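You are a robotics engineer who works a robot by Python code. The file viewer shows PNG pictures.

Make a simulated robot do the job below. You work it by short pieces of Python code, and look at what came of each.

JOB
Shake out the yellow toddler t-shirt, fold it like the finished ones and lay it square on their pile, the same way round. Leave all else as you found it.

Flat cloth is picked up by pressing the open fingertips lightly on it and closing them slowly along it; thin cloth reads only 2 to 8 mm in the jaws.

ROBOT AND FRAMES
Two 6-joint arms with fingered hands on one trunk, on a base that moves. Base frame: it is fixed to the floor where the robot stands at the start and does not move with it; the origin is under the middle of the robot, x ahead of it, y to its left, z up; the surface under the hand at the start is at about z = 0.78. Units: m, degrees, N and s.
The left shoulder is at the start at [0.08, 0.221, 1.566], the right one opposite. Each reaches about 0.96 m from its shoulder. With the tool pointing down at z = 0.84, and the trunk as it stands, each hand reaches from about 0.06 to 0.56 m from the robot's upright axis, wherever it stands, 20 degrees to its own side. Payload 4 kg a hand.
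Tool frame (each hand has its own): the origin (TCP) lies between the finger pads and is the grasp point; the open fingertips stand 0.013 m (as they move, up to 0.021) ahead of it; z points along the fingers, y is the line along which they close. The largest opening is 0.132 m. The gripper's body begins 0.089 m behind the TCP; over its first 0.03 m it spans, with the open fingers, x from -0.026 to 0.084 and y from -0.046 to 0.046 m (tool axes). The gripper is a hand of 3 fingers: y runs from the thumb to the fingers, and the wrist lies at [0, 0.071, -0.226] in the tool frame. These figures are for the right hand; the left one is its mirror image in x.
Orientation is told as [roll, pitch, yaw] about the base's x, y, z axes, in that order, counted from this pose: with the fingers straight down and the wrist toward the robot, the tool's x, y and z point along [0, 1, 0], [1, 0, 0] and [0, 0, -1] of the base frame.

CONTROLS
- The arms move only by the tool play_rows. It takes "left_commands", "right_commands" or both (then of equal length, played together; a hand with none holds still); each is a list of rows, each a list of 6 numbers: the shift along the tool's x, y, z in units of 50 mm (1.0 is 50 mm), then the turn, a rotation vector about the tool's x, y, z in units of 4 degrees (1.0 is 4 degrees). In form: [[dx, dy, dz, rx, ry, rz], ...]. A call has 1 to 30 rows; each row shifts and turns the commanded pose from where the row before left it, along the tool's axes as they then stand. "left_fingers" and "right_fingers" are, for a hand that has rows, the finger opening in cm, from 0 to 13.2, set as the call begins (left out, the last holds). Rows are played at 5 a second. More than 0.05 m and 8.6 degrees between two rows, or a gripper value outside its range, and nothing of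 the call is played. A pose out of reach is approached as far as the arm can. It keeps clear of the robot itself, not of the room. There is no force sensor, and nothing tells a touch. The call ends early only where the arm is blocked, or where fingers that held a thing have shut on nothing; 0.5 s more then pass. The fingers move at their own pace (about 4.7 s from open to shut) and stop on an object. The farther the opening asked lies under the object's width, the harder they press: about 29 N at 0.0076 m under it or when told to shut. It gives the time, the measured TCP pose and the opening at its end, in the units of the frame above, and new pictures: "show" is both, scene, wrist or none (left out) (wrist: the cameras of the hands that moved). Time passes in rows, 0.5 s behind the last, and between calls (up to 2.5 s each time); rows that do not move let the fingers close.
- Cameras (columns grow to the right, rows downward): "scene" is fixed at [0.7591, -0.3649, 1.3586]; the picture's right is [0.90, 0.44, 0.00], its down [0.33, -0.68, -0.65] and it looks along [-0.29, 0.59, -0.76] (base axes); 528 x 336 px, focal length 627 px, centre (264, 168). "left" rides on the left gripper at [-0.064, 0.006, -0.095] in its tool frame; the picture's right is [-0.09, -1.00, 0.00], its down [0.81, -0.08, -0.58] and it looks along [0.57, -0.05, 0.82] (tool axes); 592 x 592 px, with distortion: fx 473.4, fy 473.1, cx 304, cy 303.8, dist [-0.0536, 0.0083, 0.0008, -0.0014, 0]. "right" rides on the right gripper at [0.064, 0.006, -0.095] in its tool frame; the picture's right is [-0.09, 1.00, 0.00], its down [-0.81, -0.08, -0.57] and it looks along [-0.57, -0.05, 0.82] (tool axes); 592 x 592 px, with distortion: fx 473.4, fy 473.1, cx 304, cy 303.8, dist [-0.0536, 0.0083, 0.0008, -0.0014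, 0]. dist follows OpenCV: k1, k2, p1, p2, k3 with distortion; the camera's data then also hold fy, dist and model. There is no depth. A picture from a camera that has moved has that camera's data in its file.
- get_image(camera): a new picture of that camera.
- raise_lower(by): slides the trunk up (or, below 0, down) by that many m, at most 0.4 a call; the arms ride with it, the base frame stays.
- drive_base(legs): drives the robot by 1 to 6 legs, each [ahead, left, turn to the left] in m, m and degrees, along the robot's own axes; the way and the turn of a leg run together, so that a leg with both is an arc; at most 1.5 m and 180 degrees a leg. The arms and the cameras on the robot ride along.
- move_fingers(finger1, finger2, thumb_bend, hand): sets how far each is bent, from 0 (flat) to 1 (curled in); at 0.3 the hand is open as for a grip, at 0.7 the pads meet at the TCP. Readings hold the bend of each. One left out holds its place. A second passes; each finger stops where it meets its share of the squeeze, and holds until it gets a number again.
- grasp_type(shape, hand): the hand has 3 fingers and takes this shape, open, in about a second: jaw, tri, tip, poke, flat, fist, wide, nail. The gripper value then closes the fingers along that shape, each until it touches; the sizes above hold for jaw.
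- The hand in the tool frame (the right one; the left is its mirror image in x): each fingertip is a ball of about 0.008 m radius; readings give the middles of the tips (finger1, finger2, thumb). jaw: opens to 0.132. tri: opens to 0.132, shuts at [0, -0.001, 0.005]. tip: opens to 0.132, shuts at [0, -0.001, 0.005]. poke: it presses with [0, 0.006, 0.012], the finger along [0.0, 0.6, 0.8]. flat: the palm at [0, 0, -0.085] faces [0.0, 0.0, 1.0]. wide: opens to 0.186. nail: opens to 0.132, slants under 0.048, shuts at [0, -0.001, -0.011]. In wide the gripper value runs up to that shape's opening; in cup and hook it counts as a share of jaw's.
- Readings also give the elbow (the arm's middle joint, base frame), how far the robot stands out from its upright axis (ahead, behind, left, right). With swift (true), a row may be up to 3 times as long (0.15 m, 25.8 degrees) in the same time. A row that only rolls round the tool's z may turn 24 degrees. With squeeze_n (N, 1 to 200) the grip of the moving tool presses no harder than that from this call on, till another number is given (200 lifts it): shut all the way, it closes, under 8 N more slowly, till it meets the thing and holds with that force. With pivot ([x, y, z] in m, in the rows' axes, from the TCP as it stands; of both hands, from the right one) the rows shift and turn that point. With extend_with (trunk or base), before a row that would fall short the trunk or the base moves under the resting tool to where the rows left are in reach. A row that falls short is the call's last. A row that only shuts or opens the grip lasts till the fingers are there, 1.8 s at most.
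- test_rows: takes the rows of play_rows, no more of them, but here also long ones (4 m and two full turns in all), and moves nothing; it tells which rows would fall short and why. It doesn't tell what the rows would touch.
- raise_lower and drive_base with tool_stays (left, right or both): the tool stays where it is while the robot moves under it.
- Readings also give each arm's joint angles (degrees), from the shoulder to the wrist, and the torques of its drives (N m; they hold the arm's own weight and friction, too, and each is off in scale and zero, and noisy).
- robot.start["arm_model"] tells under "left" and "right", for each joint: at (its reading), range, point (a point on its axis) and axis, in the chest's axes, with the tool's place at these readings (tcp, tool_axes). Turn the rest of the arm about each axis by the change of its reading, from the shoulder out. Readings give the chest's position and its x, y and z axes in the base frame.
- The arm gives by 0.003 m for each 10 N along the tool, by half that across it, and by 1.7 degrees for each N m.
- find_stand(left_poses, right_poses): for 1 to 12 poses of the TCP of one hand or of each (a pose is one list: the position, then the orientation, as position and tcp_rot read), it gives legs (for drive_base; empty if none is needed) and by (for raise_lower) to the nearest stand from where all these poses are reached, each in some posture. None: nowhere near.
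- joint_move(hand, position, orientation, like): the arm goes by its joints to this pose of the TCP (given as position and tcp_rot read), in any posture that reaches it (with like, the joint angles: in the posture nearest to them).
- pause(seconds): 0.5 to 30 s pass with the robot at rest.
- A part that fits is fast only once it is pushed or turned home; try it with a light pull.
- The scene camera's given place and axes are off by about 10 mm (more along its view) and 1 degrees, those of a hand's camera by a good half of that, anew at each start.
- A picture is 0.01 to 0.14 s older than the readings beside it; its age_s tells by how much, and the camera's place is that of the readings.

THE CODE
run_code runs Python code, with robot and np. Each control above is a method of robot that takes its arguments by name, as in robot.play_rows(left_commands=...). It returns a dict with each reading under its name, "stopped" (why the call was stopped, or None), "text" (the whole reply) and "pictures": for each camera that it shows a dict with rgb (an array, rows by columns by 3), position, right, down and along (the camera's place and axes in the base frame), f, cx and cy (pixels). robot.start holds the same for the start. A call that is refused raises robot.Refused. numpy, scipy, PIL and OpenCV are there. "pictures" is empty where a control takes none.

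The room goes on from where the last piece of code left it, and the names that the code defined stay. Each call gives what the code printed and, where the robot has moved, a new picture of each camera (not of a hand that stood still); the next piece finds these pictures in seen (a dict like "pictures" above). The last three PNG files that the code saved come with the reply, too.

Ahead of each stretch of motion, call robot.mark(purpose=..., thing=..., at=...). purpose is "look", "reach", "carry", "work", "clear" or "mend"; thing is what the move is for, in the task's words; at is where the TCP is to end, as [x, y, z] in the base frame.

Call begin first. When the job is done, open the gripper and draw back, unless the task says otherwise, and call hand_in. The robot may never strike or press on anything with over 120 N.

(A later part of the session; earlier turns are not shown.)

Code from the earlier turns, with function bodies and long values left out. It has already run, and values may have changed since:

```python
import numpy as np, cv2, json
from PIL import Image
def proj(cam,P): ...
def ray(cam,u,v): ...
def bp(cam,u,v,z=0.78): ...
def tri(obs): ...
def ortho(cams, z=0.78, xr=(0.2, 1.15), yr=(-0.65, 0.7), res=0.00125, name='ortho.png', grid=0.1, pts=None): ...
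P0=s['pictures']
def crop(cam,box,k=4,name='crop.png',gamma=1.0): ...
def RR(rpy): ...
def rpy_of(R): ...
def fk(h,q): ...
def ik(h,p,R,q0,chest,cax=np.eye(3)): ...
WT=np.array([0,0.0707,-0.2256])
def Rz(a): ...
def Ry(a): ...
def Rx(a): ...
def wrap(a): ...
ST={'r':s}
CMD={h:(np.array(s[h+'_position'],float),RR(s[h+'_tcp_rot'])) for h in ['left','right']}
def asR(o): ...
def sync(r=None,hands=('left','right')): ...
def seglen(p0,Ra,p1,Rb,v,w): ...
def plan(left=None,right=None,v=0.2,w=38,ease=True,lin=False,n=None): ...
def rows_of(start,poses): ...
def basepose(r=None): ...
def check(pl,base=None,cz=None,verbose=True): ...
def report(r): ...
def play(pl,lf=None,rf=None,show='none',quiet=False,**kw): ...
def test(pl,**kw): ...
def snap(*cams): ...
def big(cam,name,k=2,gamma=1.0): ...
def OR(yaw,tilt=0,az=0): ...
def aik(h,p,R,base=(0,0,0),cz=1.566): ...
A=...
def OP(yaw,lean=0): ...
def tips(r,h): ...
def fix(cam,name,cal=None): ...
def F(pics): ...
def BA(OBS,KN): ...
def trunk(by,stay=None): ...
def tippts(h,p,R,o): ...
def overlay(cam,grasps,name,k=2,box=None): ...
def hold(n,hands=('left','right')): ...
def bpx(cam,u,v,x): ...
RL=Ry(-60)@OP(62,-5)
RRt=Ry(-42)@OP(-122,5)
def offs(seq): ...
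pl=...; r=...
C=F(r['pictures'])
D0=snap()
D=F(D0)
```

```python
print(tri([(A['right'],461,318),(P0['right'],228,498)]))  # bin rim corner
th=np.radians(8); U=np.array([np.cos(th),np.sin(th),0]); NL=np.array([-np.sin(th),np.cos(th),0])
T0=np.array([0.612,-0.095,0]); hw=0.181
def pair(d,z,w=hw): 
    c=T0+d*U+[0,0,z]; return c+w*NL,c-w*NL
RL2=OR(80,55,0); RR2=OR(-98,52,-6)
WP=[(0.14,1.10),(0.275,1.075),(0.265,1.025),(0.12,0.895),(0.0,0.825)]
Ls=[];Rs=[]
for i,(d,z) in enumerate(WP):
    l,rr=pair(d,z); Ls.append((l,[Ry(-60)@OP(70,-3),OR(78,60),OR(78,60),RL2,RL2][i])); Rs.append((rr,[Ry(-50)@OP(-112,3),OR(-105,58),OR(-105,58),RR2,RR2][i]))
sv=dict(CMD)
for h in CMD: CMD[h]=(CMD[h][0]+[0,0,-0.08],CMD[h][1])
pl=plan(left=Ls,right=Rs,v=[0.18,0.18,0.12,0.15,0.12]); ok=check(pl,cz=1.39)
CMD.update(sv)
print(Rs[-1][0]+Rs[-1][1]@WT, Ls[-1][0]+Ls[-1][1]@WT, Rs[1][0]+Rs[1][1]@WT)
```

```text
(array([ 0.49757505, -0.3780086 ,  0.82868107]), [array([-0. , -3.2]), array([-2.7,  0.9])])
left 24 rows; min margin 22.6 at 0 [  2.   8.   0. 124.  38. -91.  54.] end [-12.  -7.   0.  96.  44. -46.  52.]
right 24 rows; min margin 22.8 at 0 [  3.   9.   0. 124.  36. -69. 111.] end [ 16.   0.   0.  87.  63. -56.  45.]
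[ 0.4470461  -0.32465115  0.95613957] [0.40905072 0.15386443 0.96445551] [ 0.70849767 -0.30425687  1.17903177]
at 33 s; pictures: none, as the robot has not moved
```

```python
robot.mark(purpose='carry',thing='lay the yellow t-shirt face down on the table',at=[round(float(x),3) for x in Ls[-1][0]])
trunk(-0.08)
pl=plan(left=Ls,right=Rs,v=[0.18,0.18,0.12,0.15,0.12])
r=play(pl,show='both'); E=F(r['pictures'])
big(E['scene'],'c1.png',2); ortho([E['scene']],z=0.785,xr=(0.42,1.0),yr=(-0.4,0.4),res=0.0008,grid=0.05,name='o1.png');
```

```text
t 35.0 stopped None base [0.0015, 0.0018, 0.1] cz 1.3905
  left [0.6306, 0.1769, 1.1016] [-61.9, -24.0, 75.0] open 0.0 err mm [ 0.6 -1.1  1.1] q [4.5, 7.3, 0.0, 125.6, 39.9, -92.4, 51.8]
  right [0.6311, -0.1713, 1.1007] [42.3, 20.9, -114.7] open 0.0 err mm [ 1.1 -1.3  0.2] q [0.2, 7.1, 0.0, 126.7, 33.9, -68.1, 113.8]
t 41.0 stopped None base [0.0015, 0.0018, 0.1] cz 1.3905
  left [0.5876, 0.0827, 0.8251] [-54.9, -8.5, 84.1] open 0.0 err mm [ 0.8 -1.5  0.1] q [-11.8, -6.7, 0.0, 94.8, 44.9, -45.6, 51.1]
  right [0.6379, -0.2749, 0.8234] [51.6, 6.5, -100.7] open 0.0 err mm [ 0.7 -0.7 -1.6] q [16.0, 0.7, 0.0, 85.5, 64.1, -55.9, 43.6]
at 41 s; pictures: scene, right, left, c1.png, o1.png
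```

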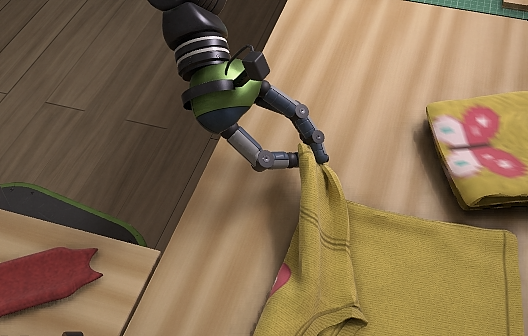

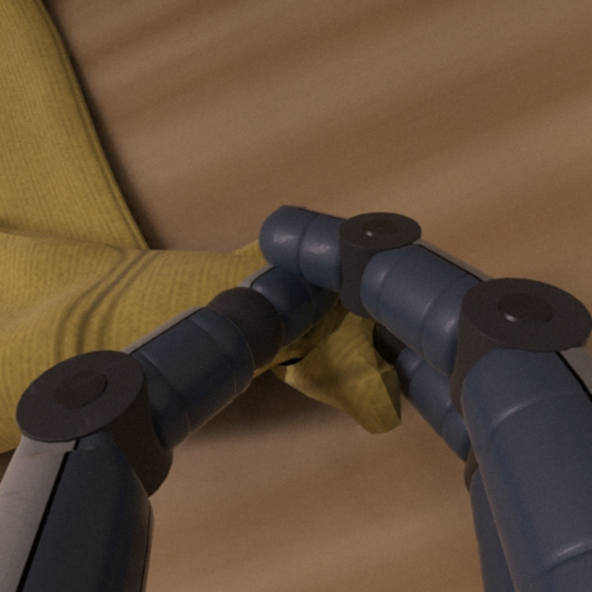

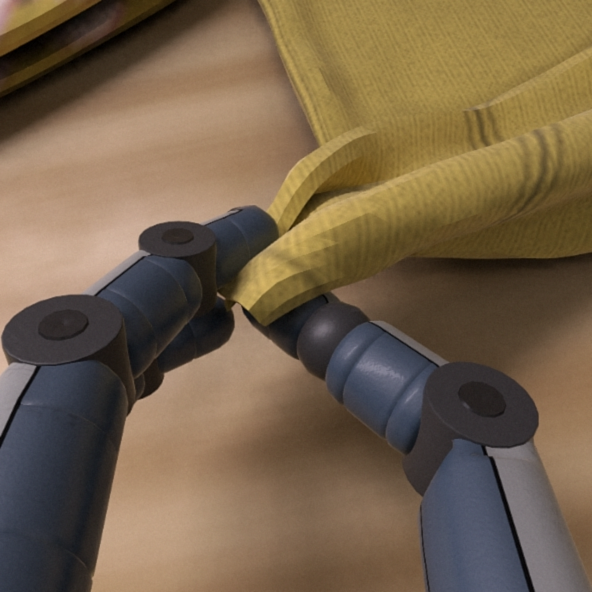

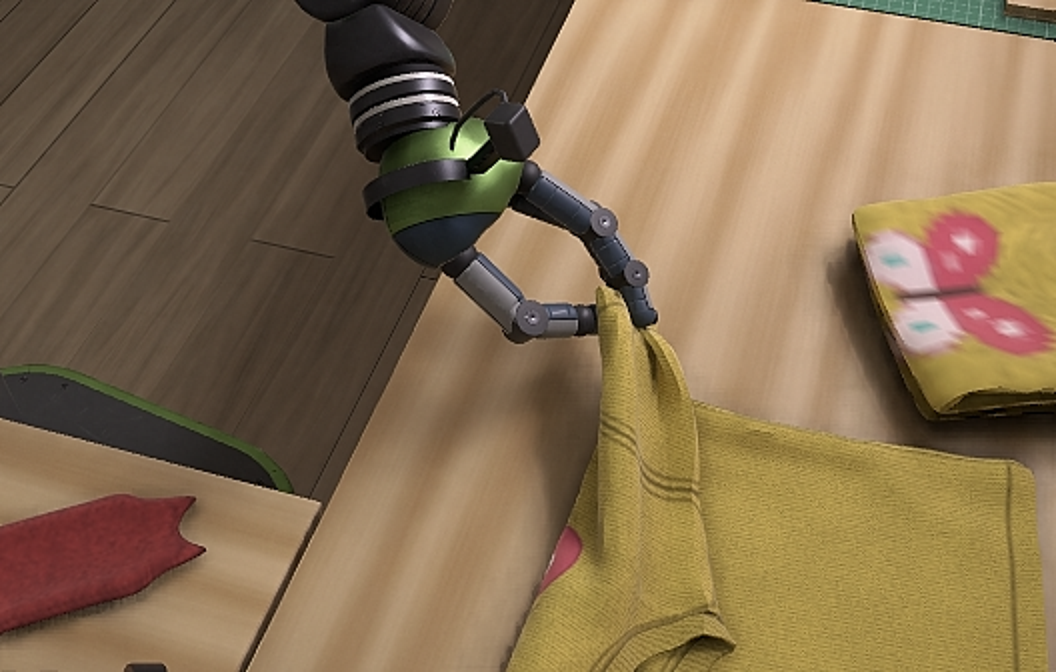

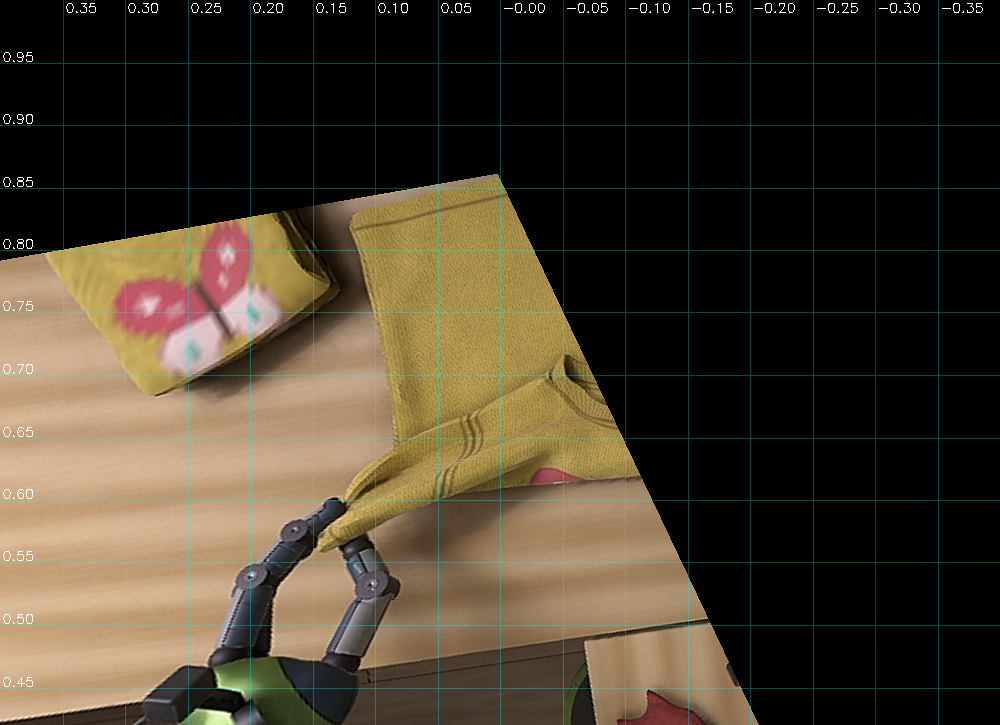

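```python
ortho([E['scene'],E['right'],E['left']],z=0.785,xr=(0.42,1.0),yr=(-0.4,0.4),res=0.0008,grid=0.05,name='o1.png')
for uv in [(148,248),(100,150),(47,0)]: print(bp(E['right'],*uv,0.785).round(3))
for uv in [(320,145),(258,0)]: print(bp(E['left'],*uv,0.785).round(3))
print(tri([(E['scene'],347,246),(E['left'],475,110)]))
print(tri([(E['scene'],304,212),(E['left'],535,165)]))
crop(E['scene'],(230,120,430,336),5,'c1.png',0.8)
```

```text
[ 0.685 -0.221  0.785]
[ 0.734 -0.207  0.785]
[ 0.831 -0.188  0.785]
[0.666 0.076 0.785]
[0.749 0.099 0.785]
(array([0.66836597, 0.01911391, 0.79412736]), [array([ 0.3, -0.1]), array([0.5, 0.6])])
(array([0.61893487, 0.01949519, 0.82650382]), [array([ 2.2, -0.6]), array([6. , 6.6])])
at 41 s; pictures: o1.png, c1.png
```

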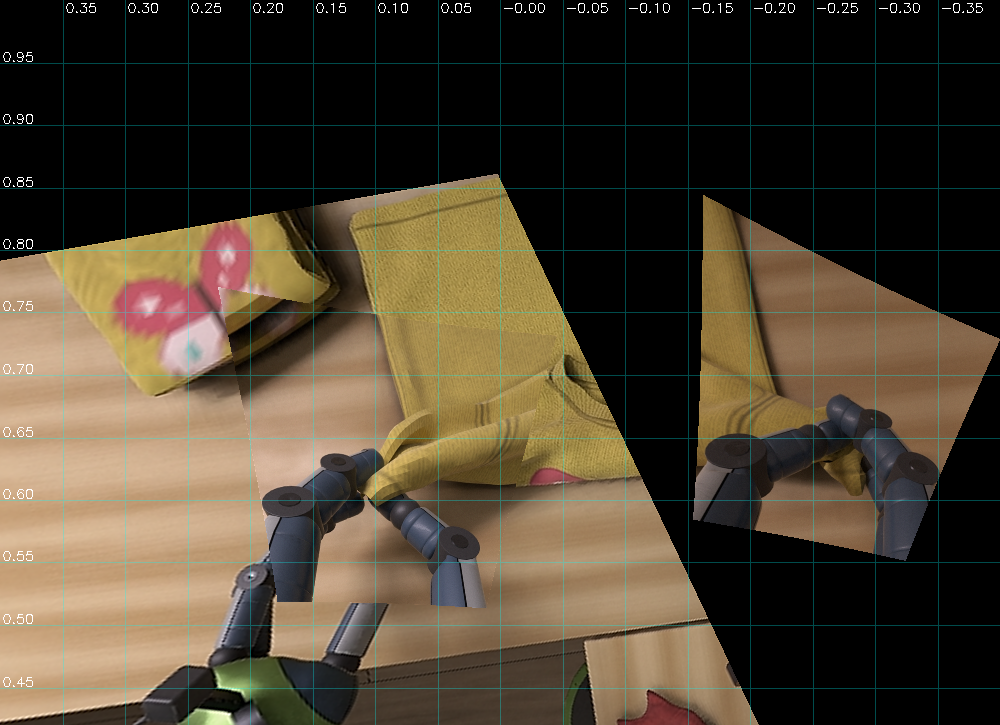

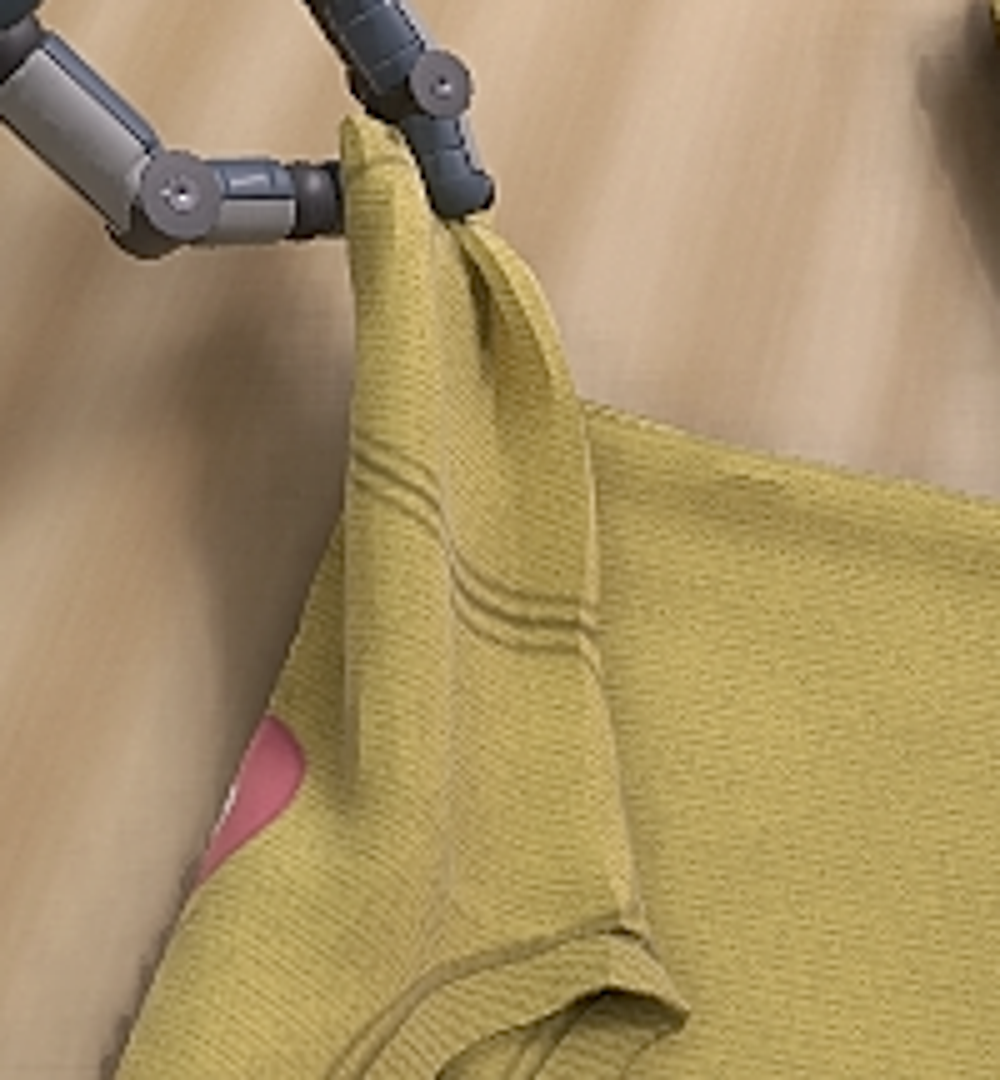

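```python
def pairf(c,hd,z,w=0.181):
    n=np.array([-np.sin(np.radians(hd)),np.cos(np.radians(hd)),0]); c=np.array([c[0],c[1],z]); return c+w*n,c-w*n
WP=[((0.73,-0.082),8,0.935),((0.85,-0.078),6,1.062),((0.895,-0.112),3,1.062),((0.885,-0.114),3,1.02),((0.745,-0.121),3,0.895),((0.622,-0.128),3,0.815)]
Ls=[];Rs=[]
for i,(c,hd,z) in enumerate(WP):
    l,rr=pairf(c,hd,z)
    Ls.append((l,[RL2,OR(80,60),OR(80,62,-5),OR(80,62,-5),OR(85,55,-3),OR(88,52,-3)][i])); Rs.append((rr,[RR2,OR(-105,58),OR(-105,60),OR(-105,60),OR(-98,52,-8),OR(-93,48,-12)][i]))
pl=plan(left=Ls,right=Rs,v=[0.18,0.18,0.09,0.10,0.15,0.12])
print(Rs[-1][0]+Rs[-1][1]@WT)
if check(pl)>3:
    robot.mark(purpose='mend',thing='lay the yellow t-shirt farther from the pile',at=[round(float(x),3) for x in Ls[-1][0]])
    r=play(pl,show='both'); E=F(r['pictures'])
    ortho([E['scene'],E['right'],E['left']],z=0.785,xr=(0.42,1.0),yr=(-0.4,0.4),res=0.0008,grid=0.05,name='o1.png')
```

```text
[ 0.45038197 -0.34244032  0.96320612]
left 29 rows; min margin 49.0 at 8 [ -6.  29.   0.  85.  39. -66.  63.] end [-14.  -1.   0.  88.  49. -43.  56.]
right 29 rows; min margin 48.6 at 15 [ 13.  42.   0.  51.  71. -55.  44.] end [ 19.   1.   0.  87.  56. -58.  49.]
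t 47.5 stopped None base [0.0015, 0.0018, 0.1] cz 1.3905
  left [0.613, 0.0514, 0.8146] [-52.3, -1.4, 85.8] open 0.0 err mm [ 0.5 -1.4 -0.4] q [-13.9, -1.2, 0.0, 87.6, 50.0, -42.7, 54.5]
  right [0.6332, -0.3091, 0.8137] [47.9, 2.6, -103.8] open 0.0 err mm [ 1.7 -0.3 -1.3] q [18.4, 1.9, 0.0, 85.4, 57.2, -57.6, 48.6]
at 47 s; pictures: scene, right, left, o1.png
```

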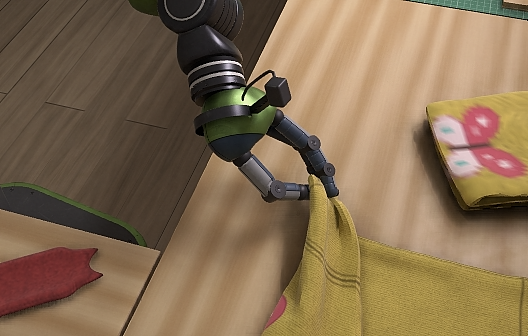

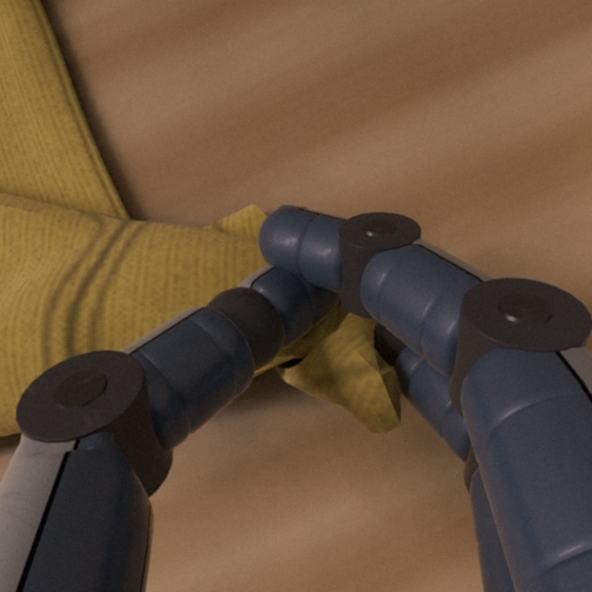

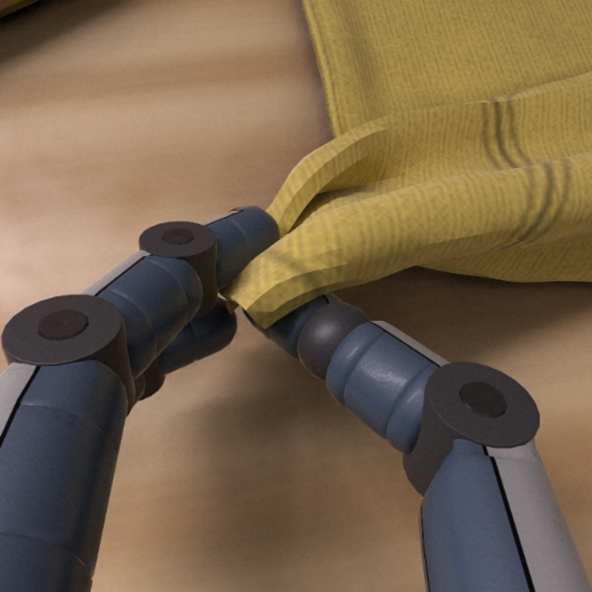

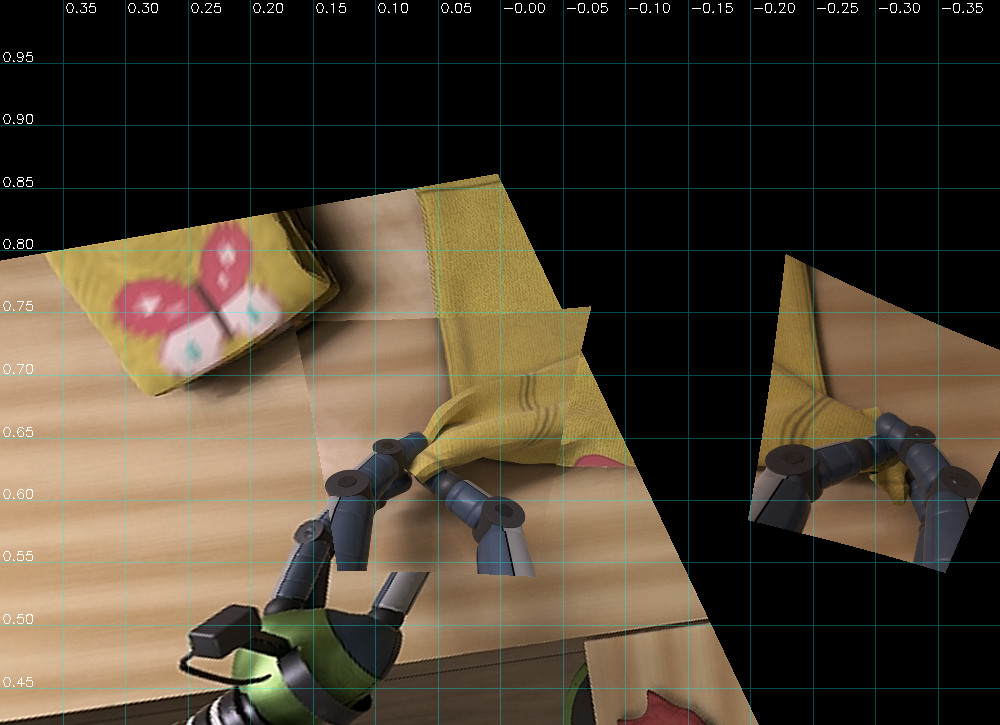

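```python
robot.mark(purpose='clear',thing='the sleeves of the yellow t-shirt',at=[0.575,0.10,0.83])
pL,RLc=CMD['left']; pR,RRc=CMD['right']
pl=plan(left=[(pL+[-0.002,0.018,0.0],RLc)],right=[(pR+[-0.002,-0.018,0.0],RRc)],n=7,ease=False)
r=play(pl,lf=5,rf=5,quiet=True)
pl=plan(left=[(pL+[-0.045,0.045,0.012],RLc)],right=[(pR+[-0.04,-0.035,0.025],RRc)],v=0.08)
r=play(pl,show='both')
```

```text
t 50.9 stopped None base [0.0015, 0.0018, 0.1] cz 1.3905
  left [0.5681, 0.0965, 0.8267] [-52.2, -1.4, 85.8] open 0.0505 err mm [ 0.6 -1.3 -0.3] q [-7.9, -9.5, 0.0, 97.9, 51.8, -48.8, 51.5]
  right [0.5926, -0.3446, 0.8377] [47.9, 2.6, -103.8] open 0.0499 err mm [ 1.1 -0.8 -2.3] q [25.7, -2.2, 0.0, 93.9, 57.2, -66.1, 48.4]
at 51 s; pictures: scene, right, left
```

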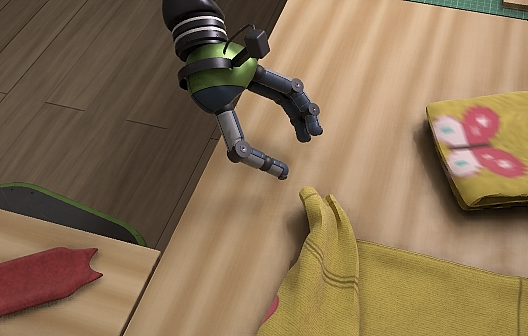

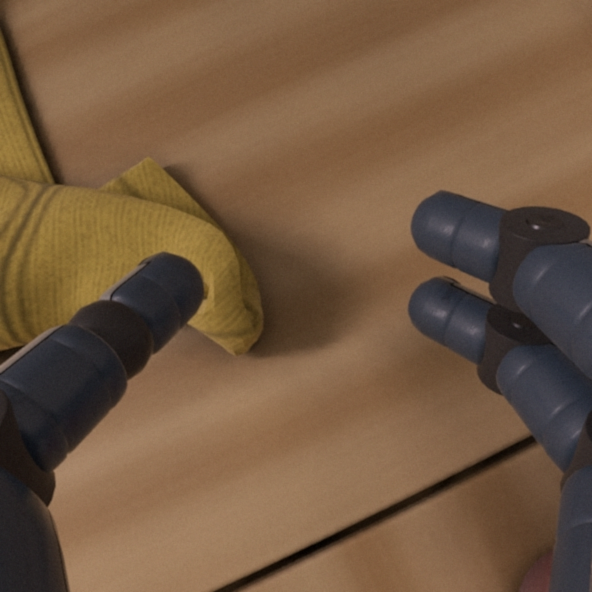

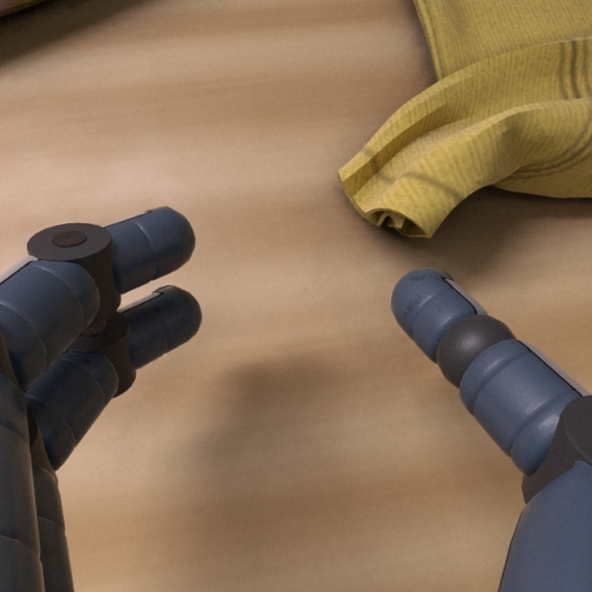

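```python
robot.mark(purpose='reach',thing='the folded-back shoulders of the yellow t-shirt',at=[0.69,-0.02,1.0])
pl=plan(left=[([0.60,0.075,0.91],OR(90,45)),([0.69,0.0,1.01],OR(95,35))],right=[([0.62,-0.32,0.92],OR(-90,42,-5)),([0.71,-0.235,1.01],OR(-85,35))])
if check(pl)>3:
    r=play(pl,lf=11,rf=11,show='both'); G0=r['pictures']; G=F(G0)
    ortho([G['left']],z=0.79,xr=(0.5,0.95),yr=(-0.38,0.2),res=0.0005,grid=0.05,name='o1.png')
    ortho([G['right']],z=0.79,xr=(0.5,0.95),yr=(-0.38,0.2),res=0.0005,grid=0.05,name='o2.png')
```

```text
left 8 rows; min margin 39.2 at 3 [-13.   3.   0. 108.  34. -65.  86.] end [-18.  23.   0.  96.  29. -74. 103.]
right 8 rows; min margin 20.5 at 7 [ 10.  25.   0.  94.  44. -94.  76.] end [ 10.  25.   0.  94.  44. -94.  76.]
t 53.3 stopped None base [0.0015, 0.0018, 0.1] cz 1.3905
  left [0.6899, -0.0018, 1.0101] [-35.2, 2.8, 94.1] open 0.1096 err mm [-0.1 -1.8  0.1] q [-17.8, 22.4, 0.0, 96.8, 28.7, -73.3, 102.9]
  right [0.7105, -0.2365, 1.009] [35.1, -2.6, -85.8] open 0.1114 err mm [ 0.5 -1.5 -1. ] q [9.8, 24.9, 0.0, 94.1, 44.7, -94.1, 75.7]
at 53 s; pictures: scene, right, left, o1.png, o2.png
```

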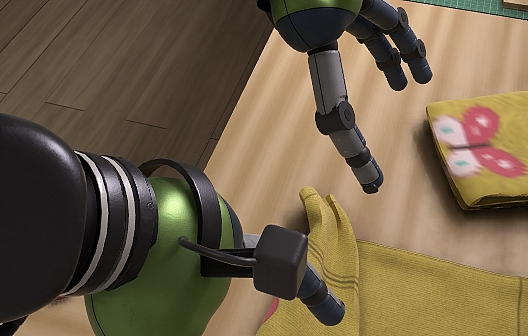

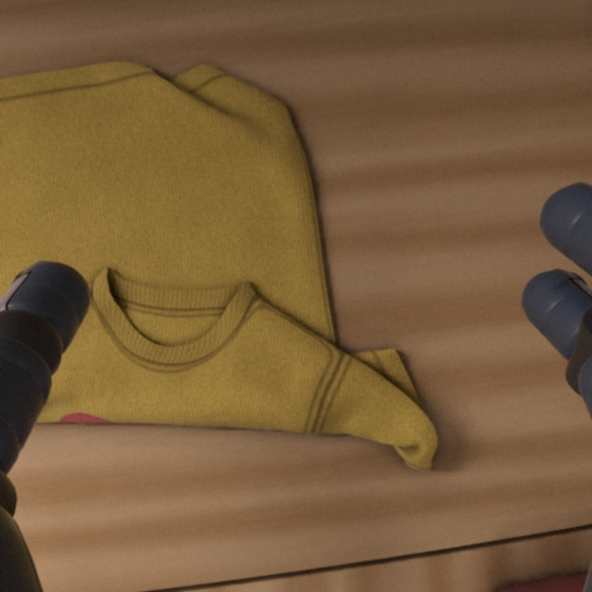

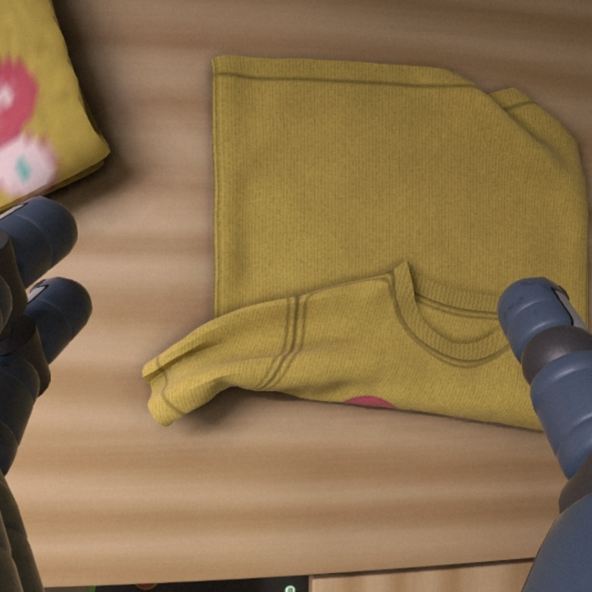

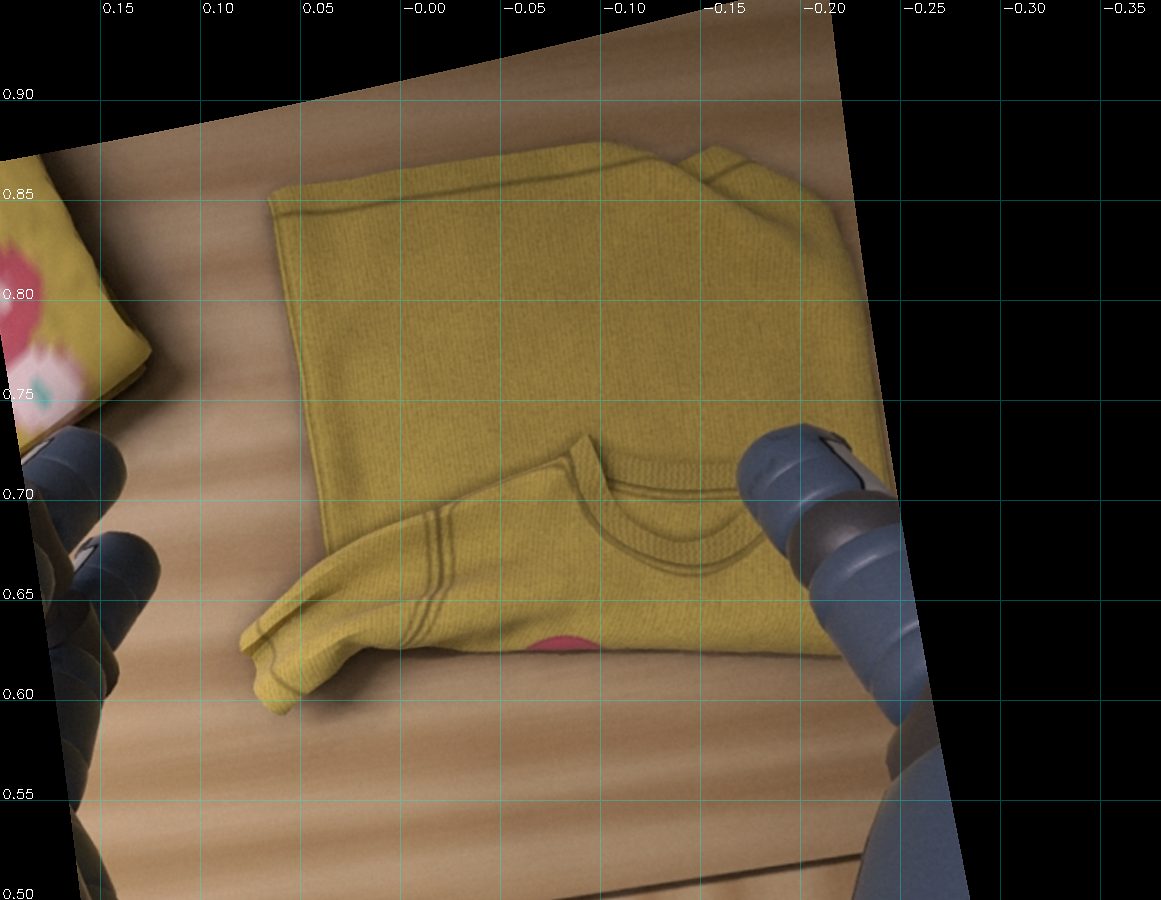

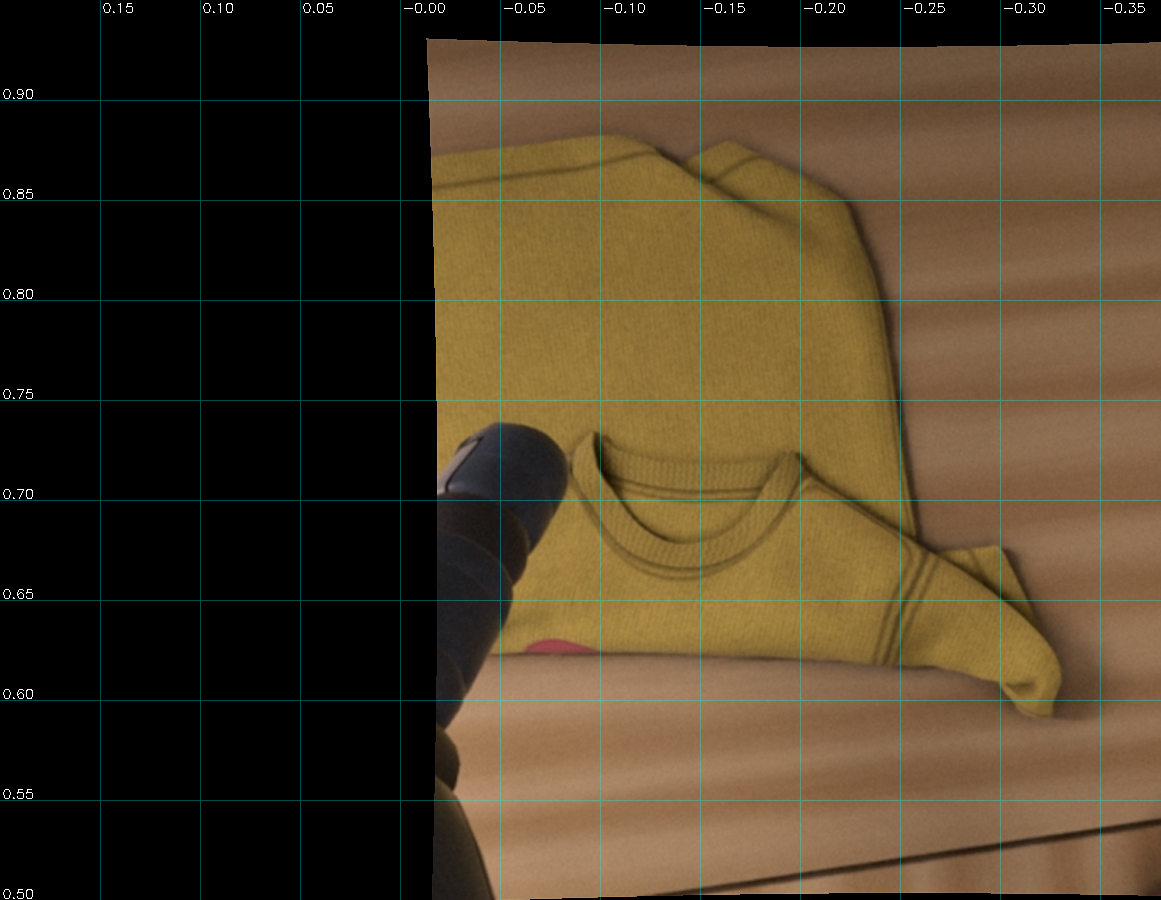

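```python
def gray(im): 
    g=cv2.cvtColor(im,cv2.COLOR_RGB2GRAY).astype(np.float32)
    return np.log(cv2.GaussianBlur(g,(0,0),1.0)+5)-np.log(cv2.GaussianBlur(g,(0,0),8)+5)
def match(c1,c2,xy,half=0.014,zs=np.arange(0.765,0.83,0.001)):
    best=(-1,)
    for z in zs:
        k=dict(z=z,res=0.0005,name=None,grid=0)
        a_=gray(ortho([c1],xr=(xy[0]-half,xy[0]+half),yr=(xy[1]-half,xy[1]+half),**k))
        b_=gray(ortho([c2],xr=(xy[0]-half-0.004,xy[0]+half+0.004),yr=(xy[1]-half,xy[1]+half),**k))
        w=min(a_.shape[1],b_.shape[1])
        m=cv2.matchTemplate(b_[:,:w],a_[:,:w],cv2.TM_CCOEFF_NORMED)[:,0]
        if m.max()>best[0]: best=(round(float(m.max()),2),round(z,4),(int(m.argmax())-8)*0.5)
    return best
for nm,xy in [('neckL',(0.72,-0.095)),('collar front',(0.675,-0.115)),('collar front R',(0.675,-0.165)),('print',(0.628,-0.08)),('pleat',(0.87,-0.155)),('pleat2',(0.872,-0.125)),('side',(0.85,-0.2)),('body',(0.79,-0.1)),('body2',(0.8,-0.15))]:
    print(nm,match(G['left'],G['right'],xy))
crop(G['right'],(70,240,450,490),3,'c1.png',0.7); crop(G['left'],(130,240,510,440),3,'c2.png',0.8); crop(G['right'],(80,40,340,200),4,'c3.png',0.7)
```

```text
neckL (0.64, np.float64(0.792), -2.5)
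collar front (0.64, np.float64(0.765), -4.0)
collar front R (0.82, np.float64(0.788), 0.5)
print (0.91, np.float64(0.796), 1.0)
pleat (0.82, np.float64(0.788), 0.0)
pleat2 (0.78, np.float64(0.791), -2.5)
side (0.67, np.float64(0.776), 3.5)
body (0.74, np.float64(0.781), -1.5)
body2 (0.7, np.float64(0.779), -1.0)
at 53 s; pictures: c1.png, c2.png, c3.png
```

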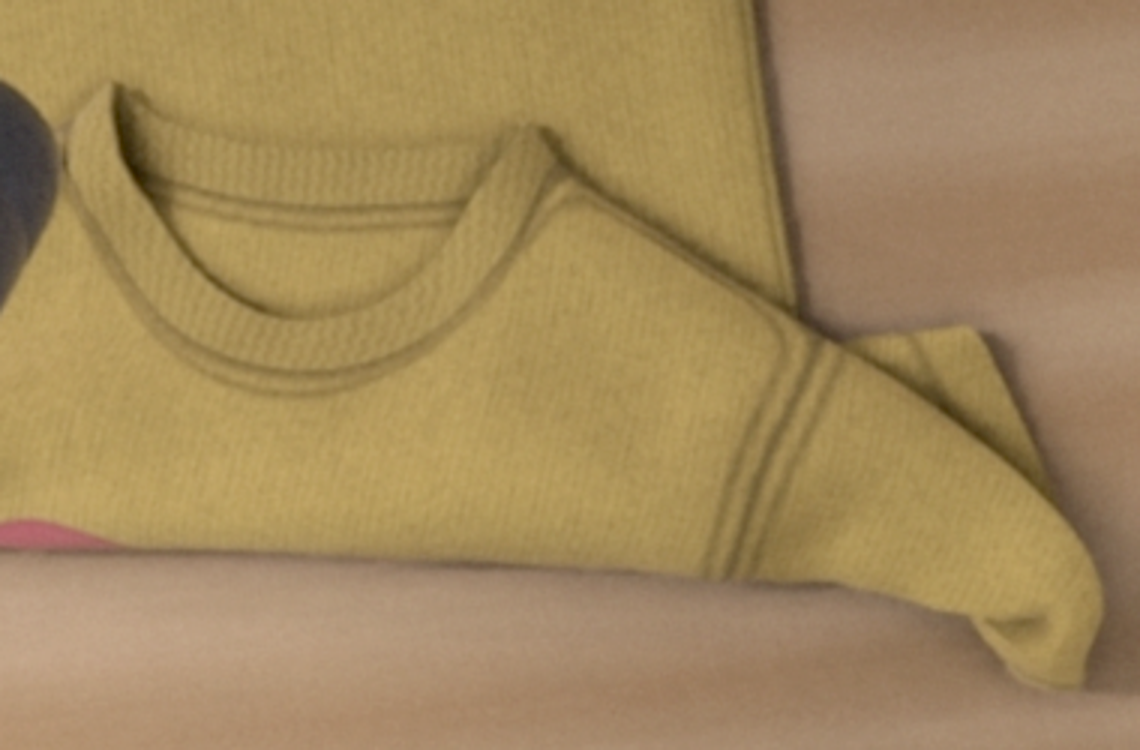

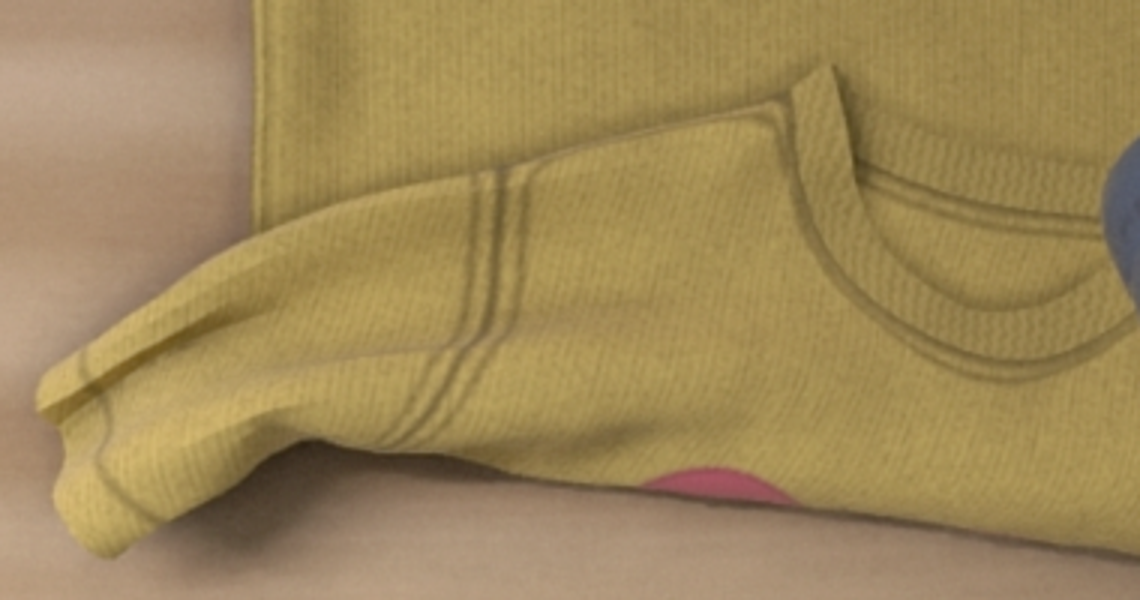

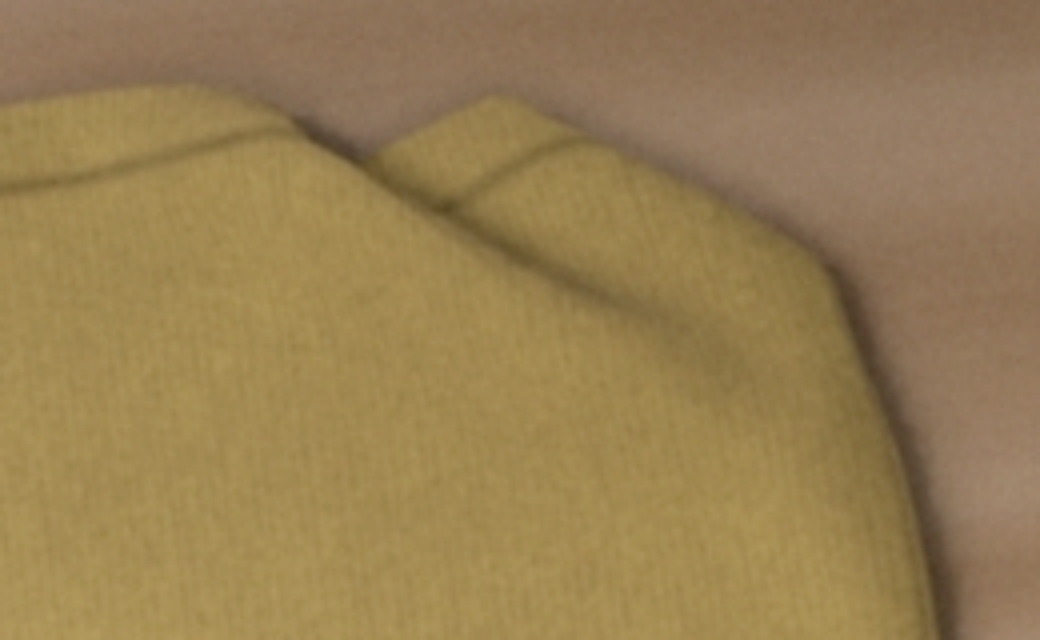

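```python
for base in [(0,0,0),(0.15,0.02,8)]:
  for cz in [1.39,1.33,1.28]:
    print('base',base,'cz',cz)
    print('  L',[(yaw,[round(aik('left',[0.692,-0.03,0.797],OP(yaw,l),base=base,cz=cz)[0][1]) for l in (0,-10)]) for yaw in (25,45,60,75,90,120,145)])
    print('  R',[(yaw,[round(aik('right',[0.675,-0.25,0.797],OP(yaw,l),base=base,cz=cz)[0][1]) for l in (0,10)]) for yaw in (-30,-45,-60,-75,-90,-145,-165,150)])
sc=F(r['pictures'])['scene']
print(tri([(G['left'],298,296),(sc,358,282)]))
print(tri([(G['left'],406,262),(G['right'],108,268)]))
```

```text
base (0, 0, 0) cz 1.39
  L [(25, [-9, -7]), (45, [-7, -4]), (60, [-6, -2]), (75, [-4, 21]), (90, [-2, 35]), (120, [32, 45]), (145, [13, 6])]
  R [(-30, [-4, -3]), (-45, [-3, -2]), (-60, [-2, 18]), (-75, [17, 22]), (-90, [28, 30]), (-145, [43, 42]), (-165, [18, 13]), (150, [30, 33])]
base (0, 0, 0) cz 1.33
  L [(25, [-6, -4]), (45, [-4, -1]), (60, [-3, 29]), (75, [-1, 35]), (90, [33, 43]), (120, [41, 40]), (145, [10, 6])]
  R [(-30, [-2, 1]), (-45, [6, 2]), (-60, [7, 7]), (-75, [12, 13]), (-90, [18, 22]), (-145, [37, 37]), (-165, [14, 12]), (150, [26, 26])]
base (0, 0, 0) cz 1.28
  L [(25, [-4, -2]), (45, [-3, 16]), (60, [12, 21]), (75, [27, 28]), (90, [33, 36]), (120, [37, 37]), (145, [8, 6])]
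  R [(-30, [-8, -9]), (-45, [-6, -6]), (-60, [-1, 0]), (-75, [5, 7]), (-90, [12, 16]), (-145, [34, 35]), (-165, [12, 12]), (150, [23, 22])]
base (0.15, 0.02, 8) cz 1.39
  L [(25, [13, 11]), (45, [18, 20]), (60, [24, 28]), (75, [32, 37]), (90, [40, 46]), (120, [33, 31]), (145, [0, -5])]
  R [(-30, [-16, -15]), (-45, [-12, -10]), (-60, [-6, -3]), (-75, [1, 5]), (-90, [9, 15]), (-145, [42, 43]), (-165, [23, 20]), (150, [21, 23])]
base (0.15, 0.02, 8) cz 1.33
  L [(25, [0, 2]), (45, [9, 12]), (60, [16, 20]), (75, [24, 29]), (90, [32, 38]), (120, [28, 28]), (145, [-1, -4])]
  R [(-30, [-26, -24]), (-45, [-21, -18]), (-60, [-15, -11]), (-75, [-7, -2]), (-90, [1, 7]), (-145, [33, 34]), (-165, [20, 18]), (150, [18, 18])]
base (0.15, 0.02, 8) cz 1.28
  L [(25, [-7, -5]), (45, [2, 6]), (60, [10, 14]), (75, [18, 23]), (90, [26, 31]), (120, [25, 26]), (145, [-2, -3])]
  R [(-30, [-33, -31]), (-45, [-28, -25]), (-60, [-21, -17]), (-75, [-13, -8]), (-90, [-5, 1]), (-145, [26, 27]), (-165, [17, 17]), (150, [15, 15])]
(array([ 0.69474674, -0.01867296,  0.79585376]), [array([0.1, 1.3]), array([0.9, 0.2])])
(array([ 0.7333392 , -0.09504672,  0.78451693]), [array([ 0.1, -0.7]), array([0.1, 0.8])])
at 53 s; pictures: none, as the robot has not moved
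```

```python
robot.mark(purpose='reach',thing='the shoulders of the yellow t-shirt',at=[0.678,-0.018,0.797])
trunk(-0.07)
GL=('left',[0.676,-0.018,0.7975],OP(105,-4),0.046); GR=('right',[0.656,-0.257,0.797],OP(-112,4),0.046)
pl=plan(left=[(np.array(GL[1])+[0,0,0.04],OP(104,-9)),(GL[1],GL[2])],right=[(np.array(GR[1])+[0,0,0.04],OP(-109,9)),(GR[1],GR[2])],v=[0.08,0.05],w=22)
overlay(G['left'],[GL],'c1.png',3,(130,240,510,440)); overlay(G['right'],[GR],'c2.png',3,(70,240,450,490))
if check(pl)>3:
    r=play(pl,lf=4.6,rf=4.6,show='both'); print(r['left_joint torques'],r['right_joint torques']); print(r['left_fingertips'],r['right_fingertips'])
```

```text
t 54.7 stopped None base [0.0015, 0.0018, 0.1] cz 1.32
  left [0.69, -0.0022, 0.9408] [-35.2, 2.8, 94.0] open 0.1096 err mm [ 0.  -2.2  1.3] q [-17.9, 22.5, 0.0, 97.0, 28.6, -73.4, 103.0]
  right [0.7106, -0.2368, 0.9399] [35.2, -2.6, -85.8] open 0.1114 err mm [ 0.6 -1.8  0.4] q [9.8, 24.9, 0.0, 94.3, 44.7, -94.2, 75.9]
left 13 rows; min margin 40.1 at 6 [-19.  30.   0.  77.  29. -75. 117.] end [-18.  35.   0.  60.  33. -71. 117.]
right 13 rows; min margin 20.6 at 0 [ 10.  25.   0.  94.  44. -94.  78.] end [ 10.  26.   0.  75.  38. -88. 103.]
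t 57.9 stopped None base [0.0015, 0.0018, 0.1] cz 1.3201
  left [0.6758, -0.02, 0.7989] [-4.4, -0.2, 104.8] open 0.0458 err mm [-0.2 -2.   1.4] q [-17.6, 34.1, 0.0, 61.4, 32.5, -71.4, 116.9]
  right [0.6571, -0.258, 0.7981] [4.0, 0.2, -111.8] open 0.0467 err mm [ 1.1 -1.   1.1] q [10.3, 26.0, 0.0, 74.5, 38.4, -87.6, 102.9]
[-1.36, 25.69, 0.68, 6.79, 0.12, 0.17, -0.09] [0.4, 15.95, -0.47, 6.04, 0.32, -0.13, -0.02]
[[-0.0118, 0.0306, 0.0047], [0.0117, 0.0303, 0.0046], [-0.0008, -0.0324, 0.0043]] [[0.0122, 0.0302, 0.0056], [-0.012, 0.0309, 0.0056], [0.0004, -0.0317, 0.0041]]
at 58 s; pictures: scene, right, left, c1.png, c2.png
```

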